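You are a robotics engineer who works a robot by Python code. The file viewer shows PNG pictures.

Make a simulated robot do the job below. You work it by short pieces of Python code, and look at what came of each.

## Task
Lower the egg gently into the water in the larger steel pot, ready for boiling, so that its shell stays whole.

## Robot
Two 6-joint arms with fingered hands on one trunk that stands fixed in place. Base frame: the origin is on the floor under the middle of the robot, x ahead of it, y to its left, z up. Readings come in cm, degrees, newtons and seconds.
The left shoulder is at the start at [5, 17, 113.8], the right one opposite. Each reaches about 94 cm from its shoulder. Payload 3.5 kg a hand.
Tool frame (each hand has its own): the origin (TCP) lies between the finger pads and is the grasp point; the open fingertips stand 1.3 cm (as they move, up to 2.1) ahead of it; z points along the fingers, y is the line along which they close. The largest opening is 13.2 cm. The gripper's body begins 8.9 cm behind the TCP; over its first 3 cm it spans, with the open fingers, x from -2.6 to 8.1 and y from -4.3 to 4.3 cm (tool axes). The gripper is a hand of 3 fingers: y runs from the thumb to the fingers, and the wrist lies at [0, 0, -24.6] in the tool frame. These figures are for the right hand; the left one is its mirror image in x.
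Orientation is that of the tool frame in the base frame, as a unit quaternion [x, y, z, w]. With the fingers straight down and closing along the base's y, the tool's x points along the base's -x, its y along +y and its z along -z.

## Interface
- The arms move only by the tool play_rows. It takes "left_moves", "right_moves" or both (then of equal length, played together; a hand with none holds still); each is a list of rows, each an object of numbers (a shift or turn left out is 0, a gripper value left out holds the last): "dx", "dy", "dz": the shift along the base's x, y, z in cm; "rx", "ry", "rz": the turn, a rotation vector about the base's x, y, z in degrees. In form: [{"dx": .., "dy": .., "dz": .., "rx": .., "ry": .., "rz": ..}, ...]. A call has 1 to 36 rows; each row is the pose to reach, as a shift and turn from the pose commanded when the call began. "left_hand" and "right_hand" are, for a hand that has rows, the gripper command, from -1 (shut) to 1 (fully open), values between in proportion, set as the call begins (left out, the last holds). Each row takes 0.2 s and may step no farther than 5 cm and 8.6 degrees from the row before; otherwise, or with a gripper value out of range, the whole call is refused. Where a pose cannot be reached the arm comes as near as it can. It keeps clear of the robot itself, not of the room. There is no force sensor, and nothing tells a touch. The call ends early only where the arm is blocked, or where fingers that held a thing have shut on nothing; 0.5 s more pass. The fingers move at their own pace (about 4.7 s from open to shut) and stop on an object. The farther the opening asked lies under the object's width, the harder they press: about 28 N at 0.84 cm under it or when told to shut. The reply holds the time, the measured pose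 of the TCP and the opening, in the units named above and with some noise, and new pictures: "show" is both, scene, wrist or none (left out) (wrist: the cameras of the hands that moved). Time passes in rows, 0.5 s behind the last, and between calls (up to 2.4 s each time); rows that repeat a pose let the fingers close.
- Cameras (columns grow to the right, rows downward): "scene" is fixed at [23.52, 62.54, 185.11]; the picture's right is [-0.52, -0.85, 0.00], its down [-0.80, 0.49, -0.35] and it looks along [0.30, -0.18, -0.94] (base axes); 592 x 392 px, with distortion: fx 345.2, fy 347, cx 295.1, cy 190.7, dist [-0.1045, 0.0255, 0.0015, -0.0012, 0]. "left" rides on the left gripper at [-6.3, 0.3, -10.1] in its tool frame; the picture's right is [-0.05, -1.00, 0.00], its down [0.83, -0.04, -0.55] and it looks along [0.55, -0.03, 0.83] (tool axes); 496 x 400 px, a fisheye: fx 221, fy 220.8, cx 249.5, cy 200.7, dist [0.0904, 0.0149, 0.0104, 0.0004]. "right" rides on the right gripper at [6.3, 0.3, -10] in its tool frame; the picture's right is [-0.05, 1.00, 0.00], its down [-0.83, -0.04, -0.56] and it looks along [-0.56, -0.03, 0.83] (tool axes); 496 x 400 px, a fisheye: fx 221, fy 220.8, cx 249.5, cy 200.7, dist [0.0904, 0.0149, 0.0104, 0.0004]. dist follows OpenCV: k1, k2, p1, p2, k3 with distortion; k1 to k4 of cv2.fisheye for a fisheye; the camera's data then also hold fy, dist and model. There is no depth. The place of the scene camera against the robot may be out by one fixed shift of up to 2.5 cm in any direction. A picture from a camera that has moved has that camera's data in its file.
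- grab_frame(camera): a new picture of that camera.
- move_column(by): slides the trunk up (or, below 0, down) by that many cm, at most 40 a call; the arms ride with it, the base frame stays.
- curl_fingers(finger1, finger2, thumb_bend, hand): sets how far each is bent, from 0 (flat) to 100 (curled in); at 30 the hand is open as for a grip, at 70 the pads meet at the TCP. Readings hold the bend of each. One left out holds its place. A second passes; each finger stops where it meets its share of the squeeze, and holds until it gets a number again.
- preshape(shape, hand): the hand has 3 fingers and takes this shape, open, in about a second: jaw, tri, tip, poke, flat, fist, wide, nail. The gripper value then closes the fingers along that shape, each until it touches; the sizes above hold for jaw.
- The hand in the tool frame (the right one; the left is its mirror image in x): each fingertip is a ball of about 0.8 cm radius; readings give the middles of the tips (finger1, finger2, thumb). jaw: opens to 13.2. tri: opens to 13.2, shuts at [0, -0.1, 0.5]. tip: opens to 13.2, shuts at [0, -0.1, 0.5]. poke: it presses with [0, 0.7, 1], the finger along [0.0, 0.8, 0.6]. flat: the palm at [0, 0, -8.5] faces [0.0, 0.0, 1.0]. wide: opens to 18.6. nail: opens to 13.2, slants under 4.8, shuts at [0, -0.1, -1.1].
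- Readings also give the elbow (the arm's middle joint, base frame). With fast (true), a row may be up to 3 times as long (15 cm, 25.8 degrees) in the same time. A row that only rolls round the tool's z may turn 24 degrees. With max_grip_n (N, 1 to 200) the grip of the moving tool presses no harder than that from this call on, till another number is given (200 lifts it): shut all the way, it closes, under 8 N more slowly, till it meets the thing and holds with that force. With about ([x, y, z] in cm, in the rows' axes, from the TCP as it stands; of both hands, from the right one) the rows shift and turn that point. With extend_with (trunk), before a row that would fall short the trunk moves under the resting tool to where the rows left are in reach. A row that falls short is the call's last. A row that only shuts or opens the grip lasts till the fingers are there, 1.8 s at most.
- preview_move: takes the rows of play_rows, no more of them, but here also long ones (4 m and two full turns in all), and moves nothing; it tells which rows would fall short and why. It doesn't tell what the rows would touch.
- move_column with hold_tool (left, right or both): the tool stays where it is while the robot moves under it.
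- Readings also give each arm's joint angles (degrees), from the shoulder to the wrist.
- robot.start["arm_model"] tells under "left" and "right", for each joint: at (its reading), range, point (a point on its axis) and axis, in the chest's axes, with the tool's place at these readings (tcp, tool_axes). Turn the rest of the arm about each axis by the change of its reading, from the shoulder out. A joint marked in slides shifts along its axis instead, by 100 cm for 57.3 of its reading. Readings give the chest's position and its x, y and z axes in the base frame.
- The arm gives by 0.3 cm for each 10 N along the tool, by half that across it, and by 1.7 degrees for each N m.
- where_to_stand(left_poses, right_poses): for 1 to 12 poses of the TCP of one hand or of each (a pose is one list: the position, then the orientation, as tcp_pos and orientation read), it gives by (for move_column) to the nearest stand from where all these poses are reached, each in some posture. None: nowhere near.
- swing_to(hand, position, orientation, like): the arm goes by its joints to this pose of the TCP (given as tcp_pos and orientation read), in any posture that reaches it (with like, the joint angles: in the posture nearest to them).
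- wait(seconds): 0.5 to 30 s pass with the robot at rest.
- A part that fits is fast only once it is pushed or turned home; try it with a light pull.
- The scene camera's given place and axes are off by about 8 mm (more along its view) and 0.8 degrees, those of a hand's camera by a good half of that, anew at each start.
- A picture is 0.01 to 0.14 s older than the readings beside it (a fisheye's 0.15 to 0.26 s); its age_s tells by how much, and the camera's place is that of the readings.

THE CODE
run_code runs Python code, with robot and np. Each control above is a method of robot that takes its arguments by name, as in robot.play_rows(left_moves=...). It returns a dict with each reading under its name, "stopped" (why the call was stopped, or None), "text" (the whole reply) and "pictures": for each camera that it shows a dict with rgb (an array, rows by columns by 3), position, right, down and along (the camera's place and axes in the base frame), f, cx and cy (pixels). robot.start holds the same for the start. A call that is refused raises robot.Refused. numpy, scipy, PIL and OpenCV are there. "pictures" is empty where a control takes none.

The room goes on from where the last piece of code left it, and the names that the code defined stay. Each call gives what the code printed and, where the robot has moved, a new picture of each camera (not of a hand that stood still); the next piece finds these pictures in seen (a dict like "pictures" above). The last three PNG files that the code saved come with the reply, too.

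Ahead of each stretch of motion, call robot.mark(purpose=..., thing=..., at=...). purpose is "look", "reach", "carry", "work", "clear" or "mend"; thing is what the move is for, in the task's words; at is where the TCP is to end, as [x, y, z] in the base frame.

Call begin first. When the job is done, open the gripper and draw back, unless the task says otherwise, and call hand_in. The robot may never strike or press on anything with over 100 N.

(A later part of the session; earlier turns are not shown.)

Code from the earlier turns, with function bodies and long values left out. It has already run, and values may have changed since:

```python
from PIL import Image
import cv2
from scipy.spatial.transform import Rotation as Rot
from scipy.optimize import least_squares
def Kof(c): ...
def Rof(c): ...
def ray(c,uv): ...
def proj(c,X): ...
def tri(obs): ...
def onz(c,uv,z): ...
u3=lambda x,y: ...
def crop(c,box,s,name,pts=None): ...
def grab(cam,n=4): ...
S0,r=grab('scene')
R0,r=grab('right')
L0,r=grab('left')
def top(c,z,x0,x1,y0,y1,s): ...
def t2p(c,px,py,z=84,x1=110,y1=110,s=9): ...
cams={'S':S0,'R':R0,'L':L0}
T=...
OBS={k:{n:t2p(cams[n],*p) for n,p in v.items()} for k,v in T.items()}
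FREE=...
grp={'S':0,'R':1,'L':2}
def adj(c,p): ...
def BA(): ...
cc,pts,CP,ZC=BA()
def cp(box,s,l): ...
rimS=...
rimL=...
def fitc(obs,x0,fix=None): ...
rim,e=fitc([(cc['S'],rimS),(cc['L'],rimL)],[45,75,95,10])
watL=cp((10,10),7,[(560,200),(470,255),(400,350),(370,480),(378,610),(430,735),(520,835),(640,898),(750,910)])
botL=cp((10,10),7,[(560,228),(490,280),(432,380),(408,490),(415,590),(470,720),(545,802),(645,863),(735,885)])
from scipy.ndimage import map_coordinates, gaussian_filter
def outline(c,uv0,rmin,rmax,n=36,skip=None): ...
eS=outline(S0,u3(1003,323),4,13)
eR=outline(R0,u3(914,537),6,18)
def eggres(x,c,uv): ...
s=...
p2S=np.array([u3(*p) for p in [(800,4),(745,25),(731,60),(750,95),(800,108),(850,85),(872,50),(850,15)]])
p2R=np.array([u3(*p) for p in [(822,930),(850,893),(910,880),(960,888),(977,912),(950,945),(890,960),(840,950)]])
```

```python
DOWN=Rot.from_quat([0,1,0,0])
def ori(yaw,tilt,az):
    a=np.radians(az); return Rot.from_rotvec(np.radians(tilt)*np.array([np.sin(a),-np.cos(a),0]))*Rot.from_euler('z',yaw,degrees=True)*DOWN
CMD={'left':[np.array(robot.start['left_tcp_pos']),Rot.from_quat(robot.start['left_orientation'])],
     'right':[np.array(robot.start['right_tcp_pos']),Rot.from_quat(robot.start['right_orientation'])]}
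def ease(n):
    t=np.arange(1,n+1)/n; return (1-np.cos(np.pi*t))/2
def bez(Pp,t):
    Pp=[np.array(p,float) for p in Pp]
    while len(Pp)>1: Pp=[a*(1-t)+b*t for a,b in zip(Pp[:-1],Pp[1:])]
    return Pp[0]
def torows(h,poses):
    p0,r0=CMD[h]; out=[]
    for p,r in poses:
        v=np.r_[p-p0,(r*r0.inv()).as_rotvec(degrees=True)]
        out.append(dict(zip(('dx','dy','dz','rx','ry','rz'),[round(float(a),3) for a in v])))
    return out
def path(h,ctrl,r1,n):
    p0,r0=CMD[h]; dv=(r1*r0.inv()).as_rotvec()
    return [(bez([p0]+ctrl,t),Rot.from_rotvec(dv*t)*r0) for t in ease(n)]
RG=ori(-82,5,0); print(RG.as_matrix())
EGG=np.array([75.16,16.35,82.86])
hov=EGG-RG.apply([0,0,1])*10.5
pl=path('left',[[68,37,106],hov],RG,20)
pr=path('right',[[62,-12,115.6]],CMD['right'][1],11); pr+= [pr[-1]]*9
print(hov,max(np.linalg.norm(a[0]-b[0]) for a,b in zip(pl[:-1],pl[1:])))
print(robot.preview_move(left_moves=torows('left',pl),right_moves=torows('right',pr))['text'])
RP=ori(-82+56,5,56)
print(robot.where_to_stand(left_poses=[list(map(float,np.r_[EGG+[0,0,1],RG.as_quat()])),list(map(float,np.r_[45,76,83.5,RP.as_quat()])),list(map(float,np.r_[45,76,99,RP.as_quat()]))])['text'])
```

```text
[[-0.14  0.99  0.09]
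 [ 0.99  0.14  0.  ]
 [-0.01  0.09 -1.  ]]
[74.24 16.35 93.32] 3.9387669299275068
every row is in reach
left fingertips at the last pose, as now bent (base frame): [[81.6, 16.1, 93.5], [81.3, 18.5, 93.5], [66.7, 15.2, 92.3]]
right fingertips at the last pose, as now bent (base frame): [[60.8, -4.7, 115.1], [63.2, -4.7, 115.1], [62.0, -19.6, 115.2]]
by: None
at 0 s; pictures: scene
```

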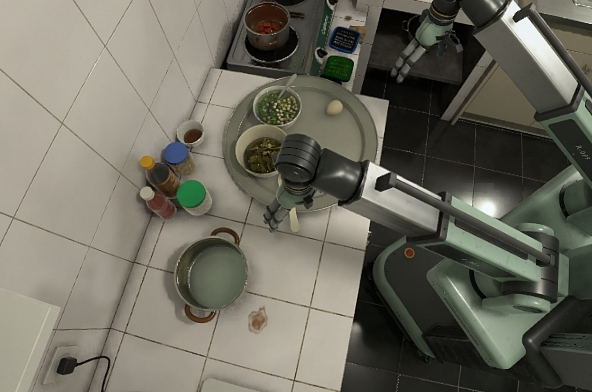

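```python
for tilt in (5,7,9):
    RGt=ori(-82,tilt,0);RPt=ori(-82+56,tilt,56)
    ps=[(hov,RGt),(EGG+[0,0,.8],RGt),(np.array([74,18,99]),RGt),(np.array([64,50,100]),ori(-54,tilt,28)),(np.array([45,76,99]),RPt),(np.array([45,76,83.3]),RPt)]
    print(tilt,robot.preview_move(left_moves=torows('left',ps),right_moves=torows('right',[pr[-1]]*len(ps)))['text'])
    print([robot.where_to_stand(left_poses=[list(map(float,np.r_[p,r.as_quat()]))])['text'] for p,r in ps])
```

```text
5 every row is in reach
left fingertips at the last pose, as now bent (base frame): [[49.2, 82.1, 83.5], [47.0, 83.1, 83.5], [41.6, 69.2, 82.3]]
right fingertips at the last pose, as now bent (base frame): [[60.8, -4.7, 115.1], [63.2, -4.7, 115.1], [62.0, -19.6, 115.2]]
['by: None', 'by: None', 'by: None', 'by: None', 'by: None', 'by: None']
7 every row is in reach
left fingertips at the last pose, as now bent (base frame): [[49.2, 82.1, 83.8], [47.0, 83.1, 83.7], [41.6, 69.3, 82.0]]
right fingertips at the last pose, as now bent (base frame): [[60.8, -4.7, 115.1], [63.2, -4.7, 115.1], [62.0, -19.6, 115.2]]
['by: None', 'by: None', 'by: None', 'by: 0.0', 'by: None', 'by: None']
9 every row is in reach
left fingertips at the last pose, as now bent (base frame): [[49.2, 82.0, 84.0], [47.0, 83.1, 84.0], [41.7, 69.3, 81.8]]
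right fingertips at the last pose, as now bent (base frame): [[60.8, -4.7, 115.1], [63.2, -4.7, 115.1], [62.0, -19.6, 115.2]]
['by: None', 'by: None', 'by: 0.0', 'by: 0.0', 'by: None', 'by: None']
at 0 s; pictures: scene
```

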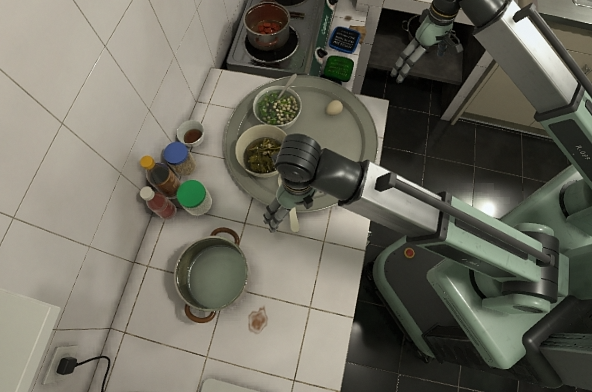

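```python
def play(pl=None,pr=None,**kw):
    a={}
    if pl: a['left_moves']=torows('left',pl)
    if pr: a['right_moves']=torows('right',pr)
    r=robot.play_rows(**a,**kw)
    if pl: CMD['left']=list(pl[-1])
    if pr: CMD['right']=list(pr[-1])
    print(r['text']); return r
robot.mark(purpose='reach',thing='egg',at=[float(v) for v in hov])
r1=play(pl,pr,left_hand=0.2)
```

```text
clock: 5.2
left_tcp_pos: [74.2, 16.28, 93.4]
left_orientation: [0.653, 0.756, 0.027, 0.031]
left_opening: 7.96
left_shape: jaw
left_bend: [46.0, 46.0, 46.0]
left_fingertips: [[-1.13, 4.7, 0.61], [1.23, 4.68, 0.54], [0.02, -4.88, 0.47]]
left_joint angles: [-0.6, 93.6, 0.0, 14.4, -0.1, -88.8, 8.8]
left_elbow: [62.05, 16.52, 117.46]
right_tcp_pos: [62.05, -12.14, 115.47]
right_orientation: [0.001, 1.0, -0.001, 0.0]
right_opening: 13.21
right_shape: jaw
right_bend: [30.0, 30.0, 30.0]
right_fingertips: [[1.16, 7.46, 0.46], [-1.26, 7.45, 0.51], [-0.02, -7.48, 0.47]]
right_joint angles: [-5.0, 114.8, 0.0, 12.0, 0.0, -114.8, -85.0]
right_elbow: [52.69, -12.63, 135.85]
left joints allow a turn about the tool's z of: [180.0, -160.0]
right joints allow a turn about the tool's z of: [250.0, -80.0]
trunk travel left (down, up): [-62.3, 8.7]
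chest position: [0.08, -0.04, 113.64]
chest axes: [[1.0, 0.0, -0.0004], [0.0, 1.0, -0.0001], [0.0004, 0.0001, 1.0]]
at 5 s; pictures: scene, right, left
```

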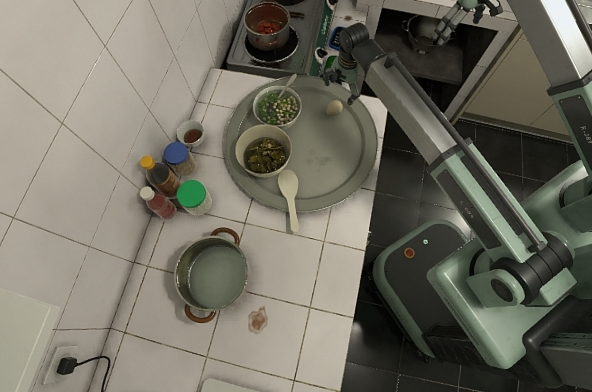

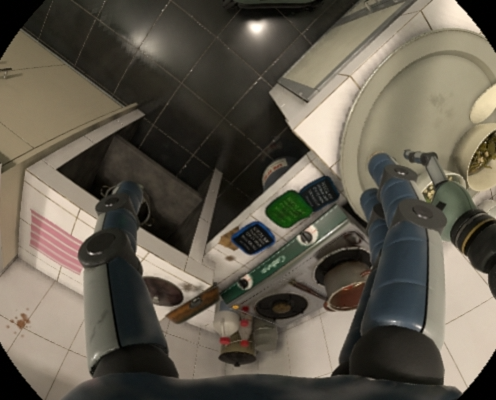

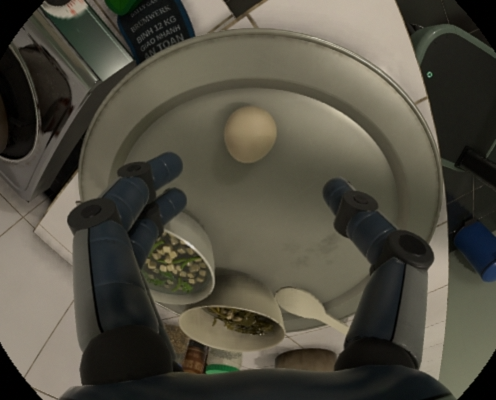

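```python
L1,_=grab('left');R1,_=grab('right');S1,_=grab('scene')
L1a=adj(L1,CP[2]);R1a=adj(R1,CP[1]);S1a=adj(S1,CP[0])
print(L1['position'],proj(L1a,EGG))
eL=outline(L1,(250,135),20,34,48)
crop(L1,(205,90,295,180),10,'a.png',eL)
Image.fromarray(top(L1a,ZC,30,115,-10,70,12)).save('b.png')
Image.fromarray(top(S1a,ZC,30,115,-10,70,12)).save('c.png')
s=least_squares(lambda x:np.r_[eggres(x,cc['S'],eS),eggres(x,cc['R'],eR),2*eggres(x,L1a,eL)],[75.2,16.4,82.9,2.2,2.8,1.7],loss='soft_l1',f_scale=.1)
print(s.x[:5],np.degrees(s.x[5]),np.std(s.fun))
```

```text
[ 74.62  10.19 103.29] [248.1  133.89]
[75.04 16.3  83.02  2.4   2.74] 85.39829899589351 0.12553809054231535
at 5 s; pictures: a.png, b.png, c.png
```

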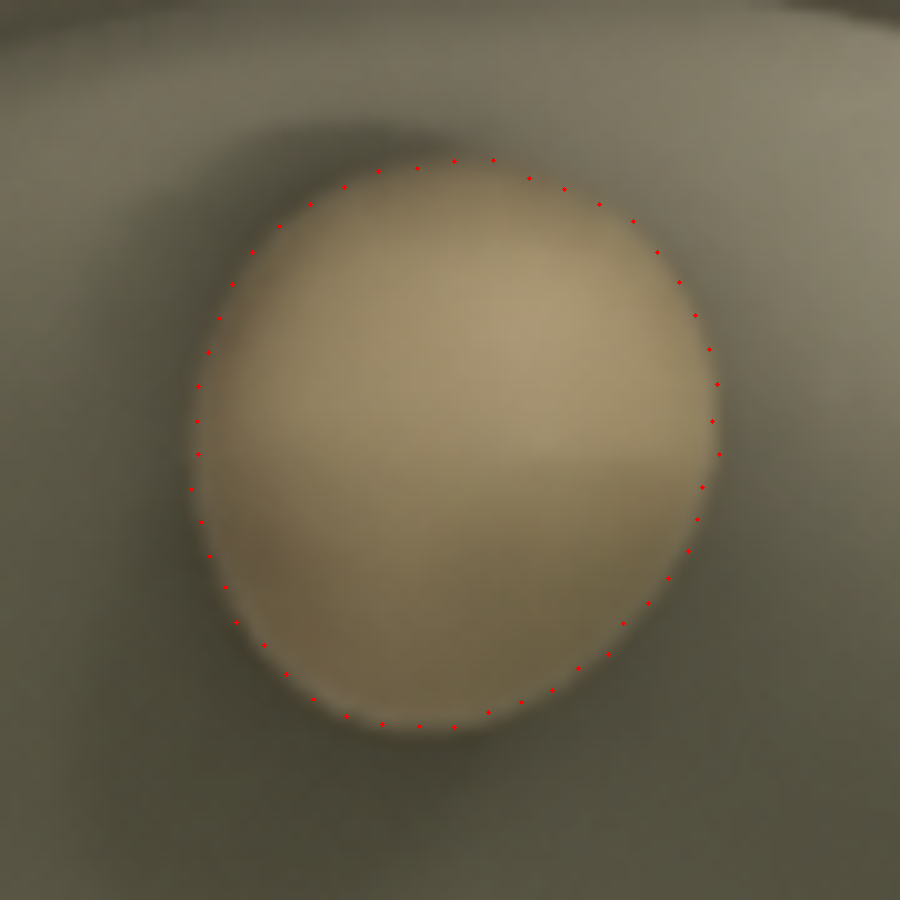

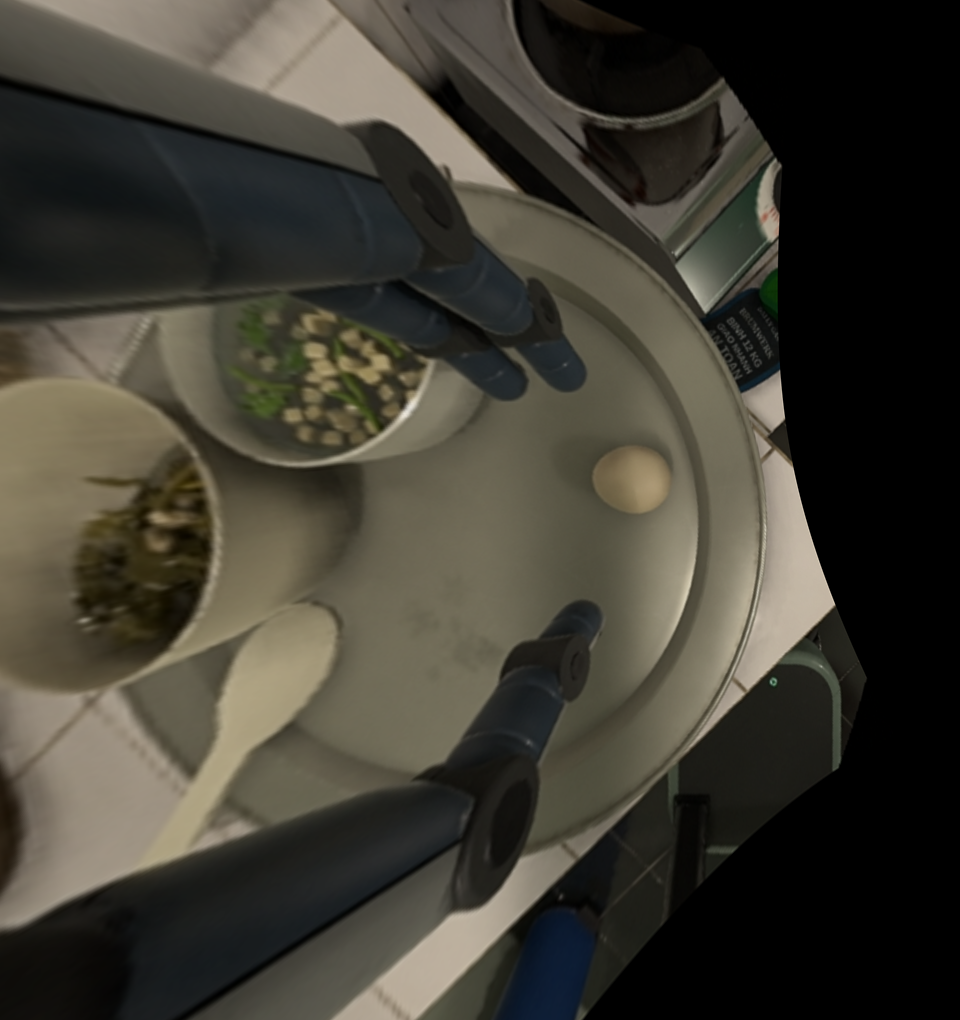

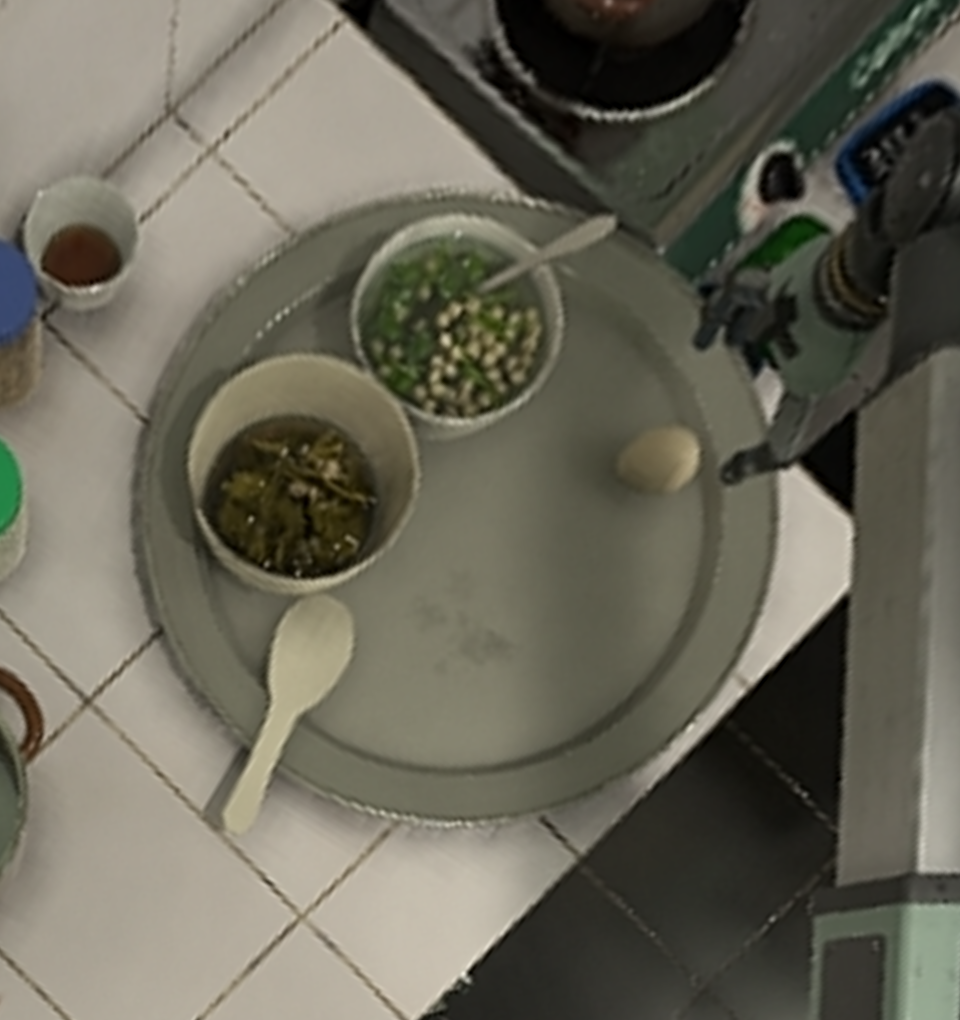

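```python
def tips(r):
    return np.array(r['left_tcp_pos'])+Rot.from_quat(r['left_orientation']).apply(np.array(r['left_fingertips']))
def ballpts(c,X,rad,n=30):
    d=X-c['position'];D=np.linalg.norm(d);d=d/D;a=np.cross(d,[1,0,0]);a/=np.linalg.norm(a);b=np.cross(d,a)
    t=np.linspace(0,2*np.pi,n,endpoint=False)[:,None];k=rad/np.sqrt(1-(rad/D)**2)
    return proj(c,X+k*(np.cos(t)*a+np.sin(t)*b))
Lb=dict(L1a);Lb['rgb']=(255*(L1['rgb']/255.)**.6).astype(np.uint8)
crop(Lb,(120,130,380,240),6,'a.png',np.vstack([ballpts(L1a,X,.8) for X in tips(r1)]))
def eggres2(x,c,uv):
    d=ray(c,uv); ax=np.array([np.cos(x[5])*np.cos(x[7]),np.sin(x[5])*np.cos(x[7]),np.sin(x[7])])
    t0=d@(x[:3]-c['position']); ts=t0[:,None]+np.linspace(-2,2,161)[None]
    Q=c['position']+d[:,None]*ts[...,None]-x[:3]; a=Q@ax; rr=np.linalg.norm(Q-a[...,None]*ax,axis=2)
    f=np.sqrt((a/x[4])**2+(rr/(x[3]*(1-x[6]*a/x[4])))**2)
    return (f.min(1)-1)*x[3]
s=least_squares(lambda x:np.r_[eggres2(x,cc['S'],eS+x[8:10])+x[12],eggres2(x,cc['R'],eR+x[10:12])+x[13],2*eggres2(x,L1a,eL),.05*x[8:12],x[12:14]],[75.05,16.3,82.9,2.4,2.8,1.5,.1,0,0,0,0,0,0,0],loss='soft_l1',f_scale=.1)
print(s.x,np.degrees(s.x[[5,7]]),np.std(s.fun))
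```

```text
[75.05 16.41 83.52  2.3   2.93  1.45  0.19 -0.44  0.62 -0.94 -0.1   1.25
  0.04 -0.02] [ 83.03 -25.16] 0.06855971047110587
at 5 s; pictures: a.png
```

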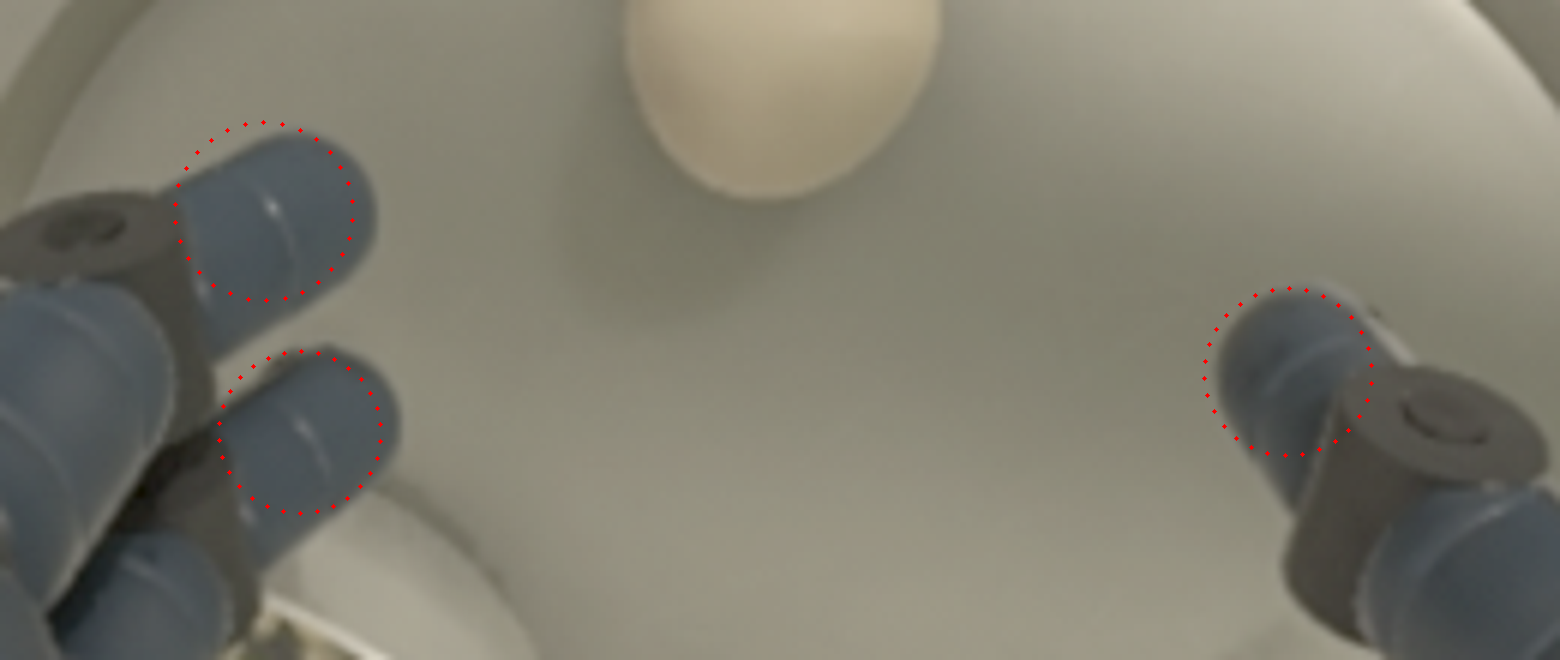

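```python
RG=ori(-96,5,0); G=np.array([75.1,16.1,83.3])
robot.mark(purpose='reach',thing='egg',at=[float(v) for v in G])
r2=play(path('left',[G+[-.1,0,4],G],RG,10))
L2,_=grab('left');L2a=adj(L2,CP[2]);S2,_=grab('scene');R2,_=grab('right')
c0=proj(L2a,[75.05,16.3,83.1]);print(c0,tips(r2))
eL2=outline(L2,c0,35,58,48)
Lb=dict(L2a);Lb['rgb']=(255*(L2['rgb']/255.)**.7).astype(np.uint8)
crop(Lb,(120,120,380,290),5,'a.png',eL2)
s=least_squares(lambda x:np.r_[eggres2(x,cc['S'],eS+x[8:10])+x[12],eggres2(x,cc['R'],eR+x[10:12])+x[13],2*eggres2(x,L1a,eL),3*eggres2(x,L2a,eL2),.05*x[8:12],x[12:14]],[75.05,16.3,82.9,2.4,2.8,1.5,.1,0,0,0,0,0,0,0],loss='soft_l1',f_scale=.1)
print(s.x,np.degrees(s.x[[5,7]]),np.std(s.fun))
crop(S2,(300,60,390,135),12,'b.png')
```

```text
clock: 7.5
left_tcp_pos: [75.04, 16.09, 83.38]
left_orientation: [0.742, 0.669, 0.033, 0.03]
left_opening: 7.96
left_shape: jaw
left_bend: [46.0, 46.0, 46.0]
left_fingertips: [[-1.13, 4.7, 0.61], [1.23, 4.68, 0.54], [0.02, -4.88, 0.47]]
left_joint angles: [-0.8, 85.1, 0.0, 14.9, 0.0, -80.0, -5.3]
left_elbow: [62.86, 16.24, 109.0]
right_tcp_pos: [62.05, -12.14, 115.46]
right_orientation: [0.001, 1.0, -0.001, 0.0]
right_opening: 13.21
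right_shape: jaw
right_bend: [30.0, 30.0, 30.0]
right_fingertips: [[1.16, 7.46, 0.46], [-1.26, 7.45, 0.51], [-0.02, -7.48, 0.47]]
right_joint angles: [-5.0, 114.8, 0.0, 12.0, 0.0, -114.8, -85.0]
right_elbow: [52.69, -12.63, 135.85]
left joints allow a turn about the tool's z of: [160.0, -170.0]
trunk travel left (down, up): [-62.3, 8.7]
chest position: [0.09, -0.04, 113.64]
chest axes: [[1.0, 0.0, -0.0004], [0.0, 1.0, -0.0001], [0.0004, 0.0001, 1.0]]
[247.6  190.21] [[79.63 14.48 83.18]
 [79.85 16.83 83.27]
 [70.25 16.61 82.48]]
[75.   16.73 82.64  2.35  3.11  1.38  0.17 -0.51 -0.31  1.02  0.54 -0.9
  0.11 -0.  ] [ 78.86 -28.95] 0.1219345386717695
at 8 s; pictures: scene, left, a.png, b.png
```

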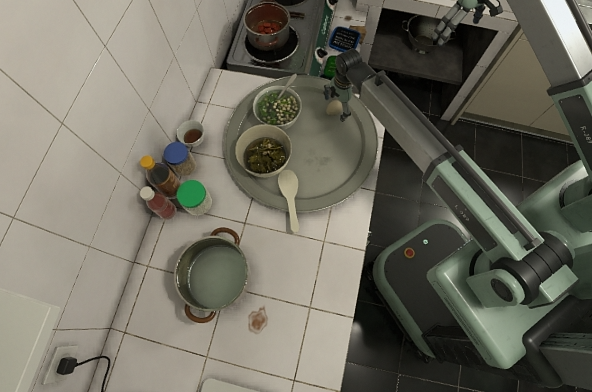

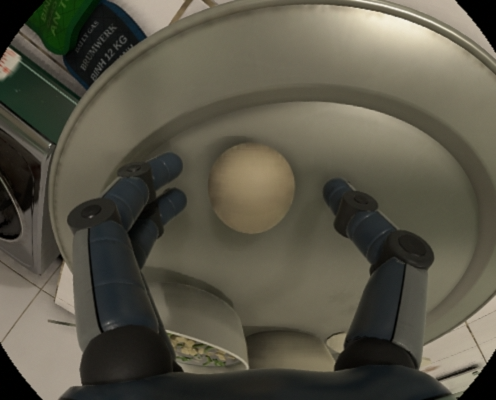

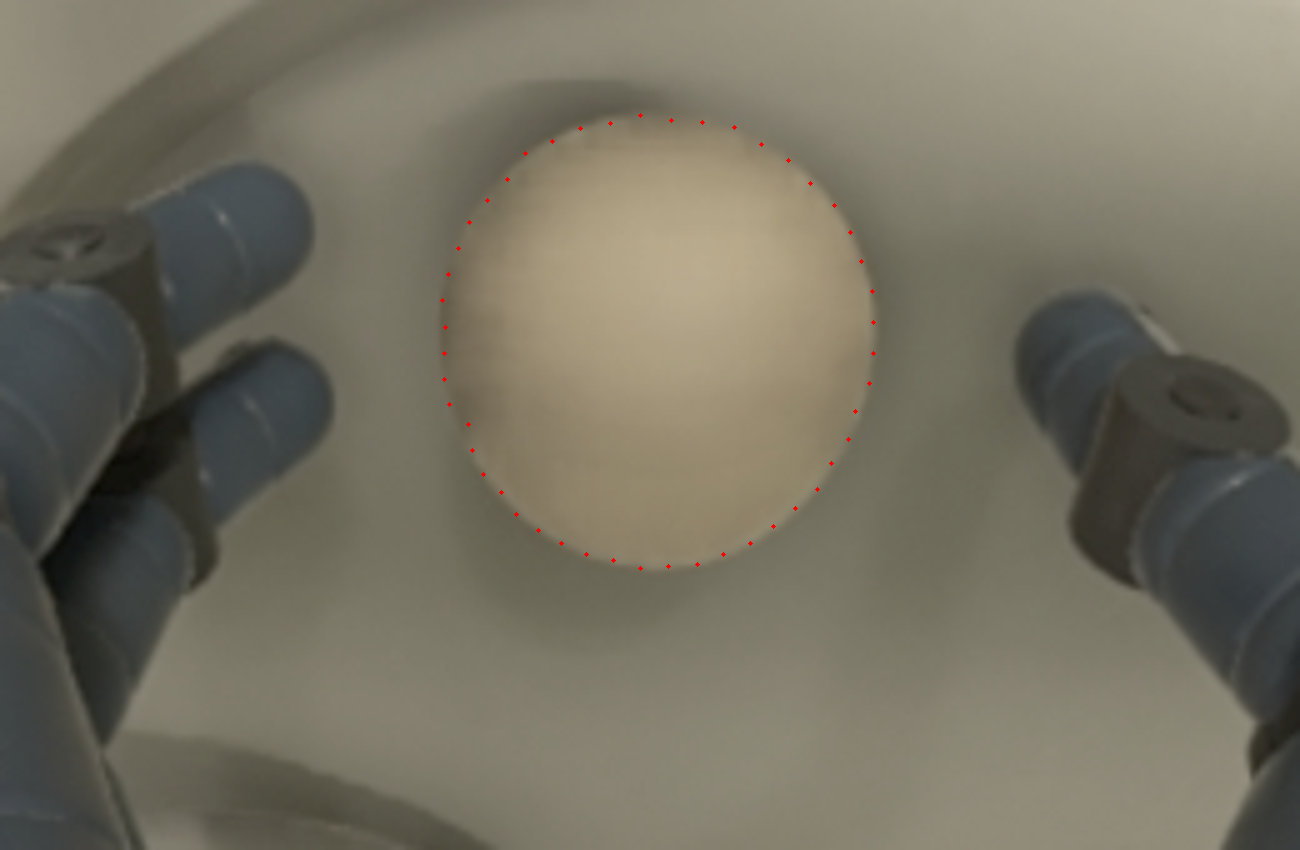

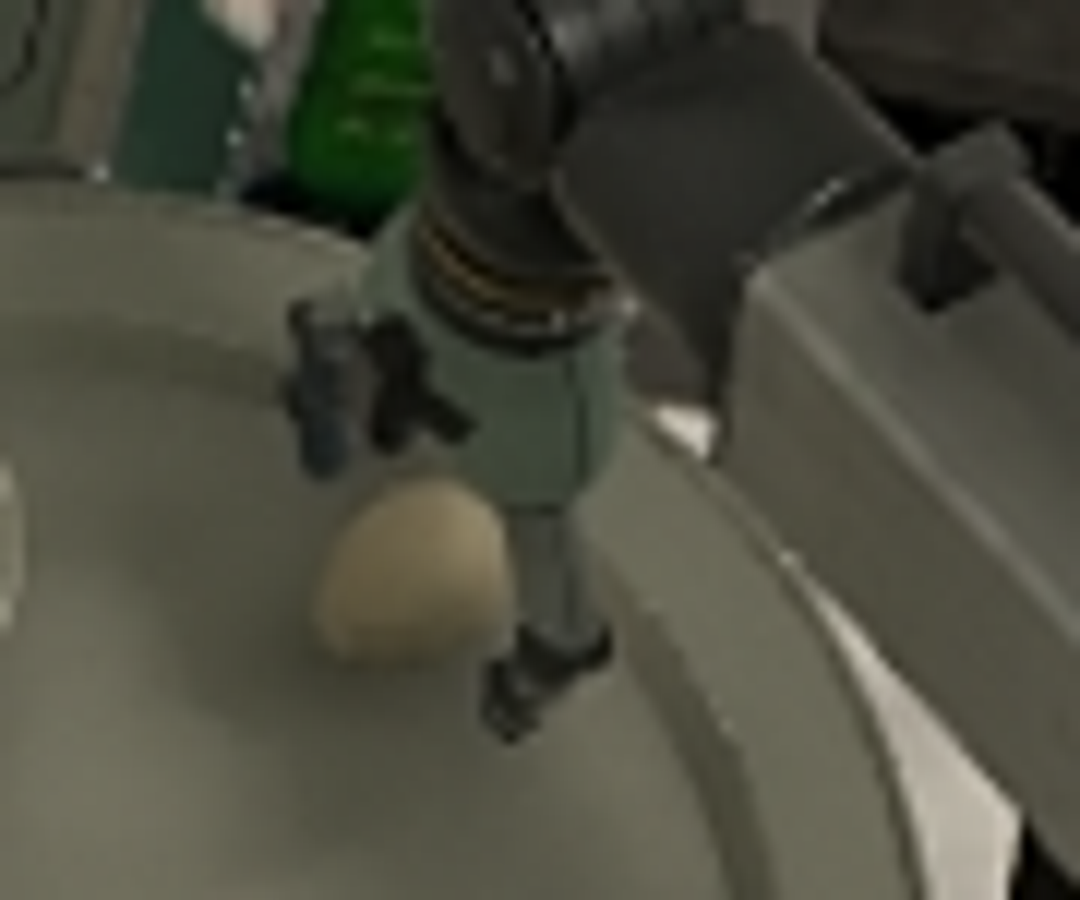

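```python
cams.update(L1=L1,S1=S1,R1=R1,L2=L2)
tp=lambda c,x,y:t2p(c,x,y,ZC,115,70,12)
OBS['e2'].update(L1=tp(L1a,747,691),S1=tp(S1a,750,689));OBS['e1'].update(L1=tp(L1a,578,857),S1=tp(S1a,581,857))
OBS['x3']=dict(L1=tp(L1a,773,447),R=t2p(R0,937,313))
FREE['stain'].update(L1=tp(L1a,462,658),S1=tp(S1a,467,652))
FREE['egg'].update(L1=(250,134),L2=(251.2,188.5))
ZC0,CP0=ZC,CP.copy()
cc,pts,CP,ZC=BA();print(pts['egg'],pts['stain'])
s=least_squares(lambda x:np.r_[eggres2(x,cc['S'],eS+x[8:10])+x[12],eggres2(x,cc['R'],eR+x[10:12])+x[13],2*eggres2(x,cc['L1'],eL),3*eggres2(x,cc['L2'],eL2),.05*x[8:12],x[12:14]],[75.05,16.3,82.9,2.4,2.8,1.5,.1,0,0,0,0,0,0,0],loss='soft_l1',f_scale=.1)
print(s.x,np.degrees(s.x[[5,7]]),np.std(s.fun));EM=s.x.copy()
rim,e=fitc([(cc['S'],rimS),(cc['L'],rimL)],[45,75,95,10]);print('rim',rim,e)
```

```text
cam [[-0.67  0.96  0.75 -0.    0.42 -0.39]
 [ 0.02 -0.01  0.13  0.22  0.23  0.38]
 [-0.21  0.24 -0.02  0.11 -0.56  0.01]] z 79.97801120929427 +- 0.37387093258436005 rms 0.5649870836857388
[75.04 16.41 82.9 ] [60.99 30.27 81.16]
[75.13 16.78 82.68  2.35  3.08  1.41  0.16 -0.49 -0.54  0.8   0.1  -0.75
  0.11 -0.01] [ 80.51 -28.06] 0.10366219678646278
rim [45.68 77.   91.63  9.92] 0.09888426834156078
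at 8 s; pictures: none, as the robot has not moved
```

```python
G=np.array([75.1,16.3,82.95])
robot.mark(purpose='reach',thing='egg',at=[float(v) for v in G])
pg=path('left',[G],RG,3);pg+=[pg[-1]]*5
r3=play(pg,left_hand=-1,max_grip_n=5)
```

```text
clock: 9.6
left_tcp_pos: [75.09, 16.29, 82.94]
left_orientation: [0.742, 0.669, 0.032, 0.03]
left_opening: 4.24
left_shape: jaw
left_bend: [57.0, 58.0, 57.0]
left_fingertips: [[-1.23, 2.93, 0.49], [1.22, 2.86, 0.47], [0.05, -3.03, 0.35]]
left_joint angles: [-0.6, 84.8, 0.0, 14.9, 0.0, -79.7, -5.4]
left_elbow: [62.99, 16.3, 108.37]
right_tcp_pos: [62.06, -12.14, 115.46]
right_orientation: [0.001, 1.0, -0.001, 0.0]
right_opening: 13.21
right_shape: jaw
right_bend: [30.0, 30.0, 30.0]
right_fingertips: [[1.16, 7.46, 0.46], [-1.26, 7.45, 0.51], [-0.02, -7.48, 0.47]]
right_joint angles: [-5.0, 114.8, 0.0, 12.0, 0.0, -114.8, -85.0]
right_elbow: [52.69, -12.63, 135.85]
left joints allow a turn about the tool's z of: [160.0, -170.0]
trunk travel left (down, up): [-62.3, 8.7]
chest position: [0.09, -0.04, 113.63]
chest axes: [[1.0, 0.0, -0.0005], [0.0, 1.0, -0.0001], [0.0005, 0.0001, 1.0]]
at 10 s; pictures: scene, left
```

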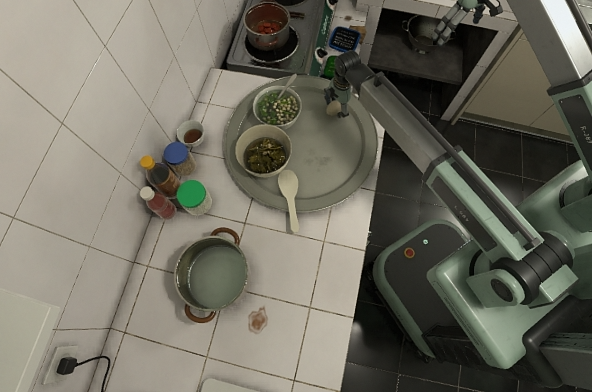

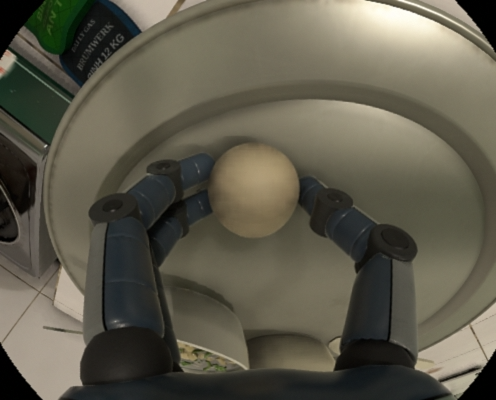

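```python
L3,rr=grab('left');L3a=adj(L3,CP[2]);print([k for k in rr])
def br(c,g=.7):
    d=dict(c);d['rgb']=(255*(c['rgb']/255.)**g).astype(np.uint8);return d
eL3=outline(L3,(254,190),38,56,48)
print(cv2.fitEllipse(eL3.astype(np.float32)))
crop(br(L3),(150,120,360,260),6,'a.png',np.vstack([ballpts(L3a,X,.8) for X in tips(r3)]))
print(tips(r3))
```

```text
['stopped', 'text', 'taken', 'pictures']
((253.04141235351562, 189.51531982421875), (91.44385528564453, 94.44216918945312), 178.2222442626953)
[[77.91 14.76 82.7 ]
 [78.09 17.21 82.73]
 [72.12 16.65 82.33]]
at 10 s; pictures: a.png
```

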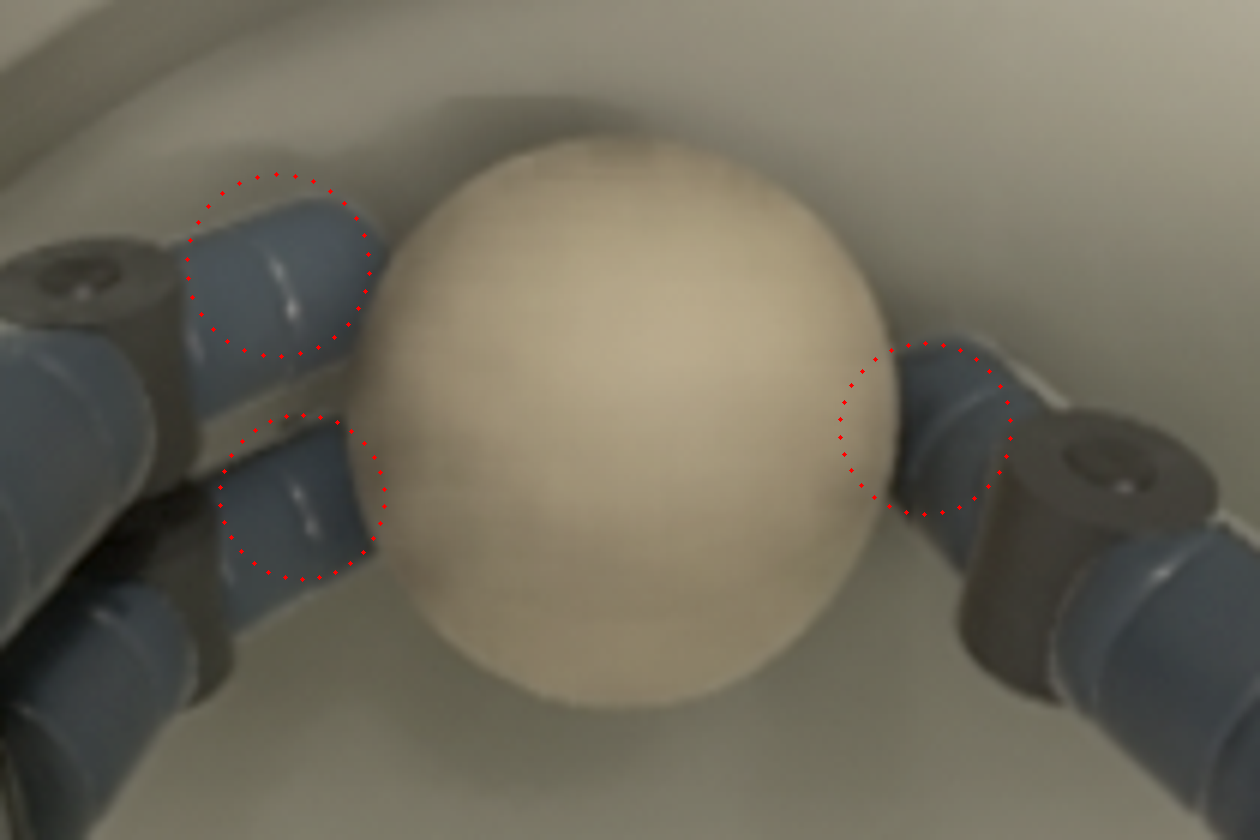

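```python
robot.mark(purpose='carry',thing='egg',at=[float(v) for v in G+[0,0,2.5]])
r4=play(path('left',[G+[0,0,2.5]],RG,5))
L4,rr=grab('left');L4a=adj(L4,CP[2])
eL4=outline(L4,(254,190),38,58,48)
print(cv2.fitEllipse(eL4.astype(np.float32)))
crop(br(L4),(150,120,360,260),6,'a.png',eL3)
```

```text
clock: 11.1
left_tcp_pos: [74.99, 16.32, 85.39]
left_orientation: [0.742, 0.669, 0.032, 0.031]
left_opening: 4.21
left_shape: jaw
left_bend: [57.0, 58.0, 57.0]
left_fingertips: [[-1.23, 2.93, 0.49], [1.22, 2.86, 0.47], [0.05, -3.03, 0.35]]
left_joint angles: [-0.6, 86.9, 0.0, 14.8, 0.0, -81.8, -5.4]
left_elbow: [62.87, 16.68, 110.56]
right_tcp_pos: [62.06, -12.14, 115.46]
right_orientation: [0.001, 1.0, -0.001, 0.0]
right_opening: 13.21
right_shape: jaw
right_bend: [30.0, 30.0, 30.0]
right_fingertips: [[1.16, 7.46, 0.46], [-1.26, 7.45, 0.51], [-0.02, -7.48, 0.47]]
right_joint angles: [-5.0, 114.8, 0.0, 12.0, 0.0, -114.8, -85.0]
right_elbow: [52.69, -12.63, 135.85]
left joints allow a turn about the tool's z of: [160.0, -170.0]
trunk travel left (down, up): [-62.3, 8.7]
chest position: [0.09, -0.04, 113.64]
chest axes: [[1.0, 0.0, -0.0004], [0.0, 1.0, -0.0001], [0.0004, 0.0001, 1.0]]
((253.09335327148438, 189.84231567382812), (90.99120330810547, 95.14739227294922), 179.1220245361328)
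at 11 s; pictures: scene, left, a.png
```

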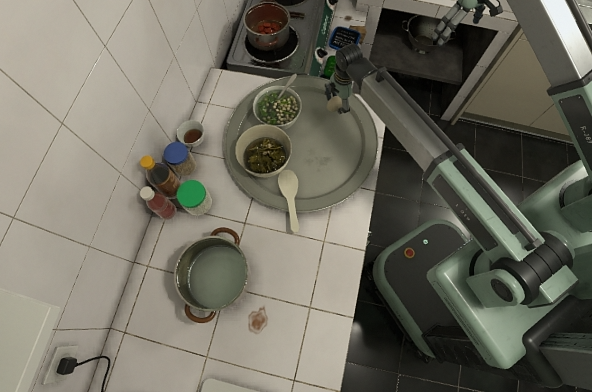

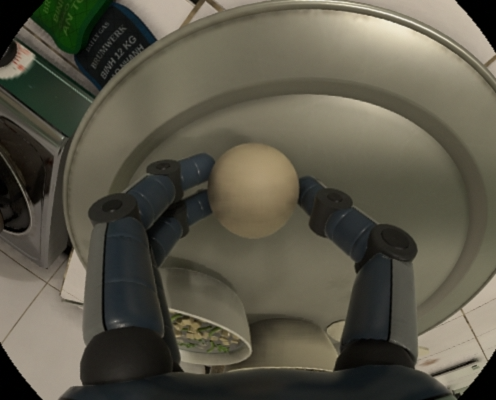

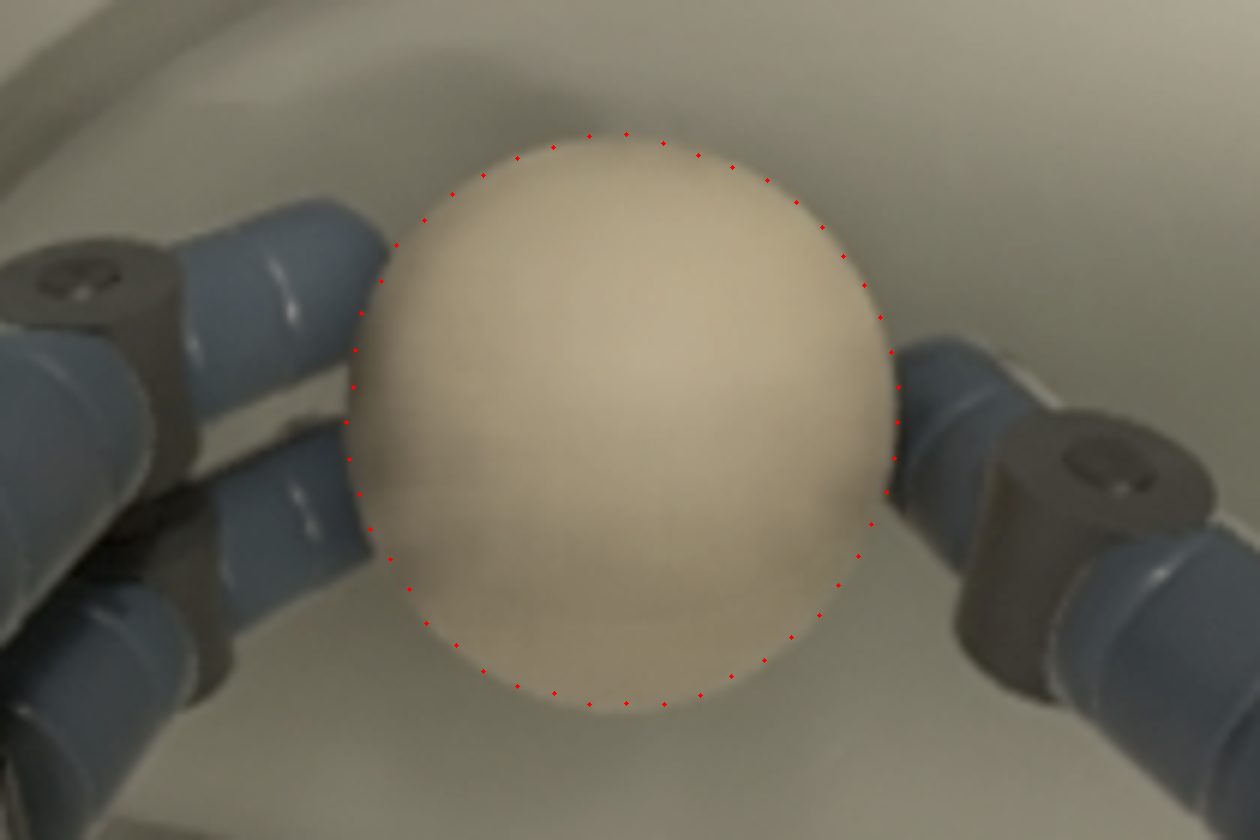

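```python
RP=ori(-40,6,56); H=np.array([44.6,76.4,97.5])
pc=path('left',[[74.5,17,103],[47,73,105],H],RP,30)
print(np.array([p for p,_ in pc])[::2],max(np.linalg.norm(a[0]-b[0]) for a,b in zip(pc[:-1],pc[1:])))
t=robot.preview_move(left_moves=torows('left',pc+[(np.array([44.6,76.4,82.5]),RP)]))['text'];print(t)
if t.startswith('every row'):
    robot.mark(purpose='carry',thing='egg',at=[float(v) for v in H])
    r5=play(pc)
    L5,_=grab('left');L5a=adj(L5,CP[2]);S5,_=grab('scene')
    crop(br(L5),(0,0,496,400),3,'a.png')
```

```text
[[ 75.09  16.31  85.59]
 [ 75.01  16.45  86.71]
 [ 74.63  17.15  88.77]
 [ 73.65  19.08  91.46]
 [ 71.76  22.84  94.37]
 [ 68.82  28.7   97.12]
 [ 64.96  36.45  99.36]
 [ 60.52  45.34 100.87]
 [ 56.03  54.31 101.56]
 [ 52.    62.31 101.51]
 [ 48.83  68.54 100.87]
 [ 46.66  72.72  99.91]
 [ 45.4   75.04  98.88]
 [ 44.82  76.06  98.03]
 [ 44.62  76.37  97.56]] 5.103076402586928
every row is in reach
left fingertips at the last pose, as now bent (base frame): [[47.3, 77.8, 82.3], [45.4, 79.4, 82.4], [42.6, 74.1, 81.8]]
Traceback (most recent call last):
  File "code16", line 8, in <module>
    r5=play(pc)
  File "code8", line 6, in play
    r=robot.play_rows(**a,**kw)
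Refused: row 15 steps farther than a row can; nothing moved
at 11 s; pictures: scene
```

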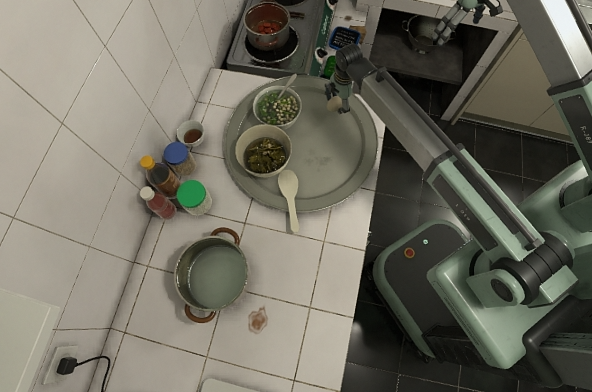

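```python
def path(h,ctrl,r1,n):
    p0,r0=CMD[h]; dv=(r1*r0.inv()).as_rotvec()
    ts=np.linspace(0,1,400);Q=np.array([bez([p0]+ctrl,t) for t in ts]);sl=np.r_[0,np.cumsum(np.linalg.norm(np.diff(Q,axis=0),axis=1))]
    return [(bez([p0]+ctrl,np.interp(e*sl[-1],sl,ts)),Rot.from_rotvec(dv*e)*r0) for e in ease(n)]
pc=path('left',[[74.5,17,103],[47,73,105],H],RP,30)
print(max(np.linalg.norm(a[0]-b[0]) for a,b in zip(pc[:-1],pc[1:])))
robot.mark(purpose='carry',thing='egg',at=[float(v) for v in H])
r5=play(pc)
L5,_=grab('left');L5a=adj(L5,CP[2]);S5,_=grab('scene')
crop(br(L5),(0,0,496,400),3,'a.png')
```

```text
3.868435950132816
clock: 18.2
left_tcp_pos: [44.52, 76.31, 97.53]
left_orientation: [0.343, 0.938, 0.052, 0.012]
left_opening: 4.21
left_shape: jaw
left_bend: [57.0, 58.0, 57.0]
left_fingertips: [[-1.23, 2.93, 0.49], [1.13, 2.77, 0.56], [0.05, -3.03, 0.35]]
left_joint angles: [56.3, 97.0, 0.0, 15.5, -0.1, -90.8, -6.5]
left_elbow: [37.91, 65.71, 121.34]
right_tcp_pos: [62.0, -11.83, 115.62]
right_orientation: [0.001, 1.0, -0.002, 0.0]
right_opening: 13.21
right_shape: jaw
right_bend: [30.0, 30.0, 30.0]
right_fingertips: [[1.16, 7.46, 0.46], [-1.26, 7.45, 0.51], [-0.02, -7.48, 0.47]]
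right_joint angles: [-5.0, 114.9, 0.0, 12.0, 0.0, -114.9, -85.0]
right_elbow: [52.69, -12.63, 135.85]
left joints allow a turn about the tool's z of: [160.0, -170.0]
trunk travel left (down, up): [-62.3, 8.7]
chest position: [-0.16, 0.14, 113.72]
chest axes: [[1.0, 0.0, -0.0001], [0.0, 1.0, -0.0008], [0.0001, 0.0008, 1.0]]
at 18 s; pictures: scene, left, a.png
```

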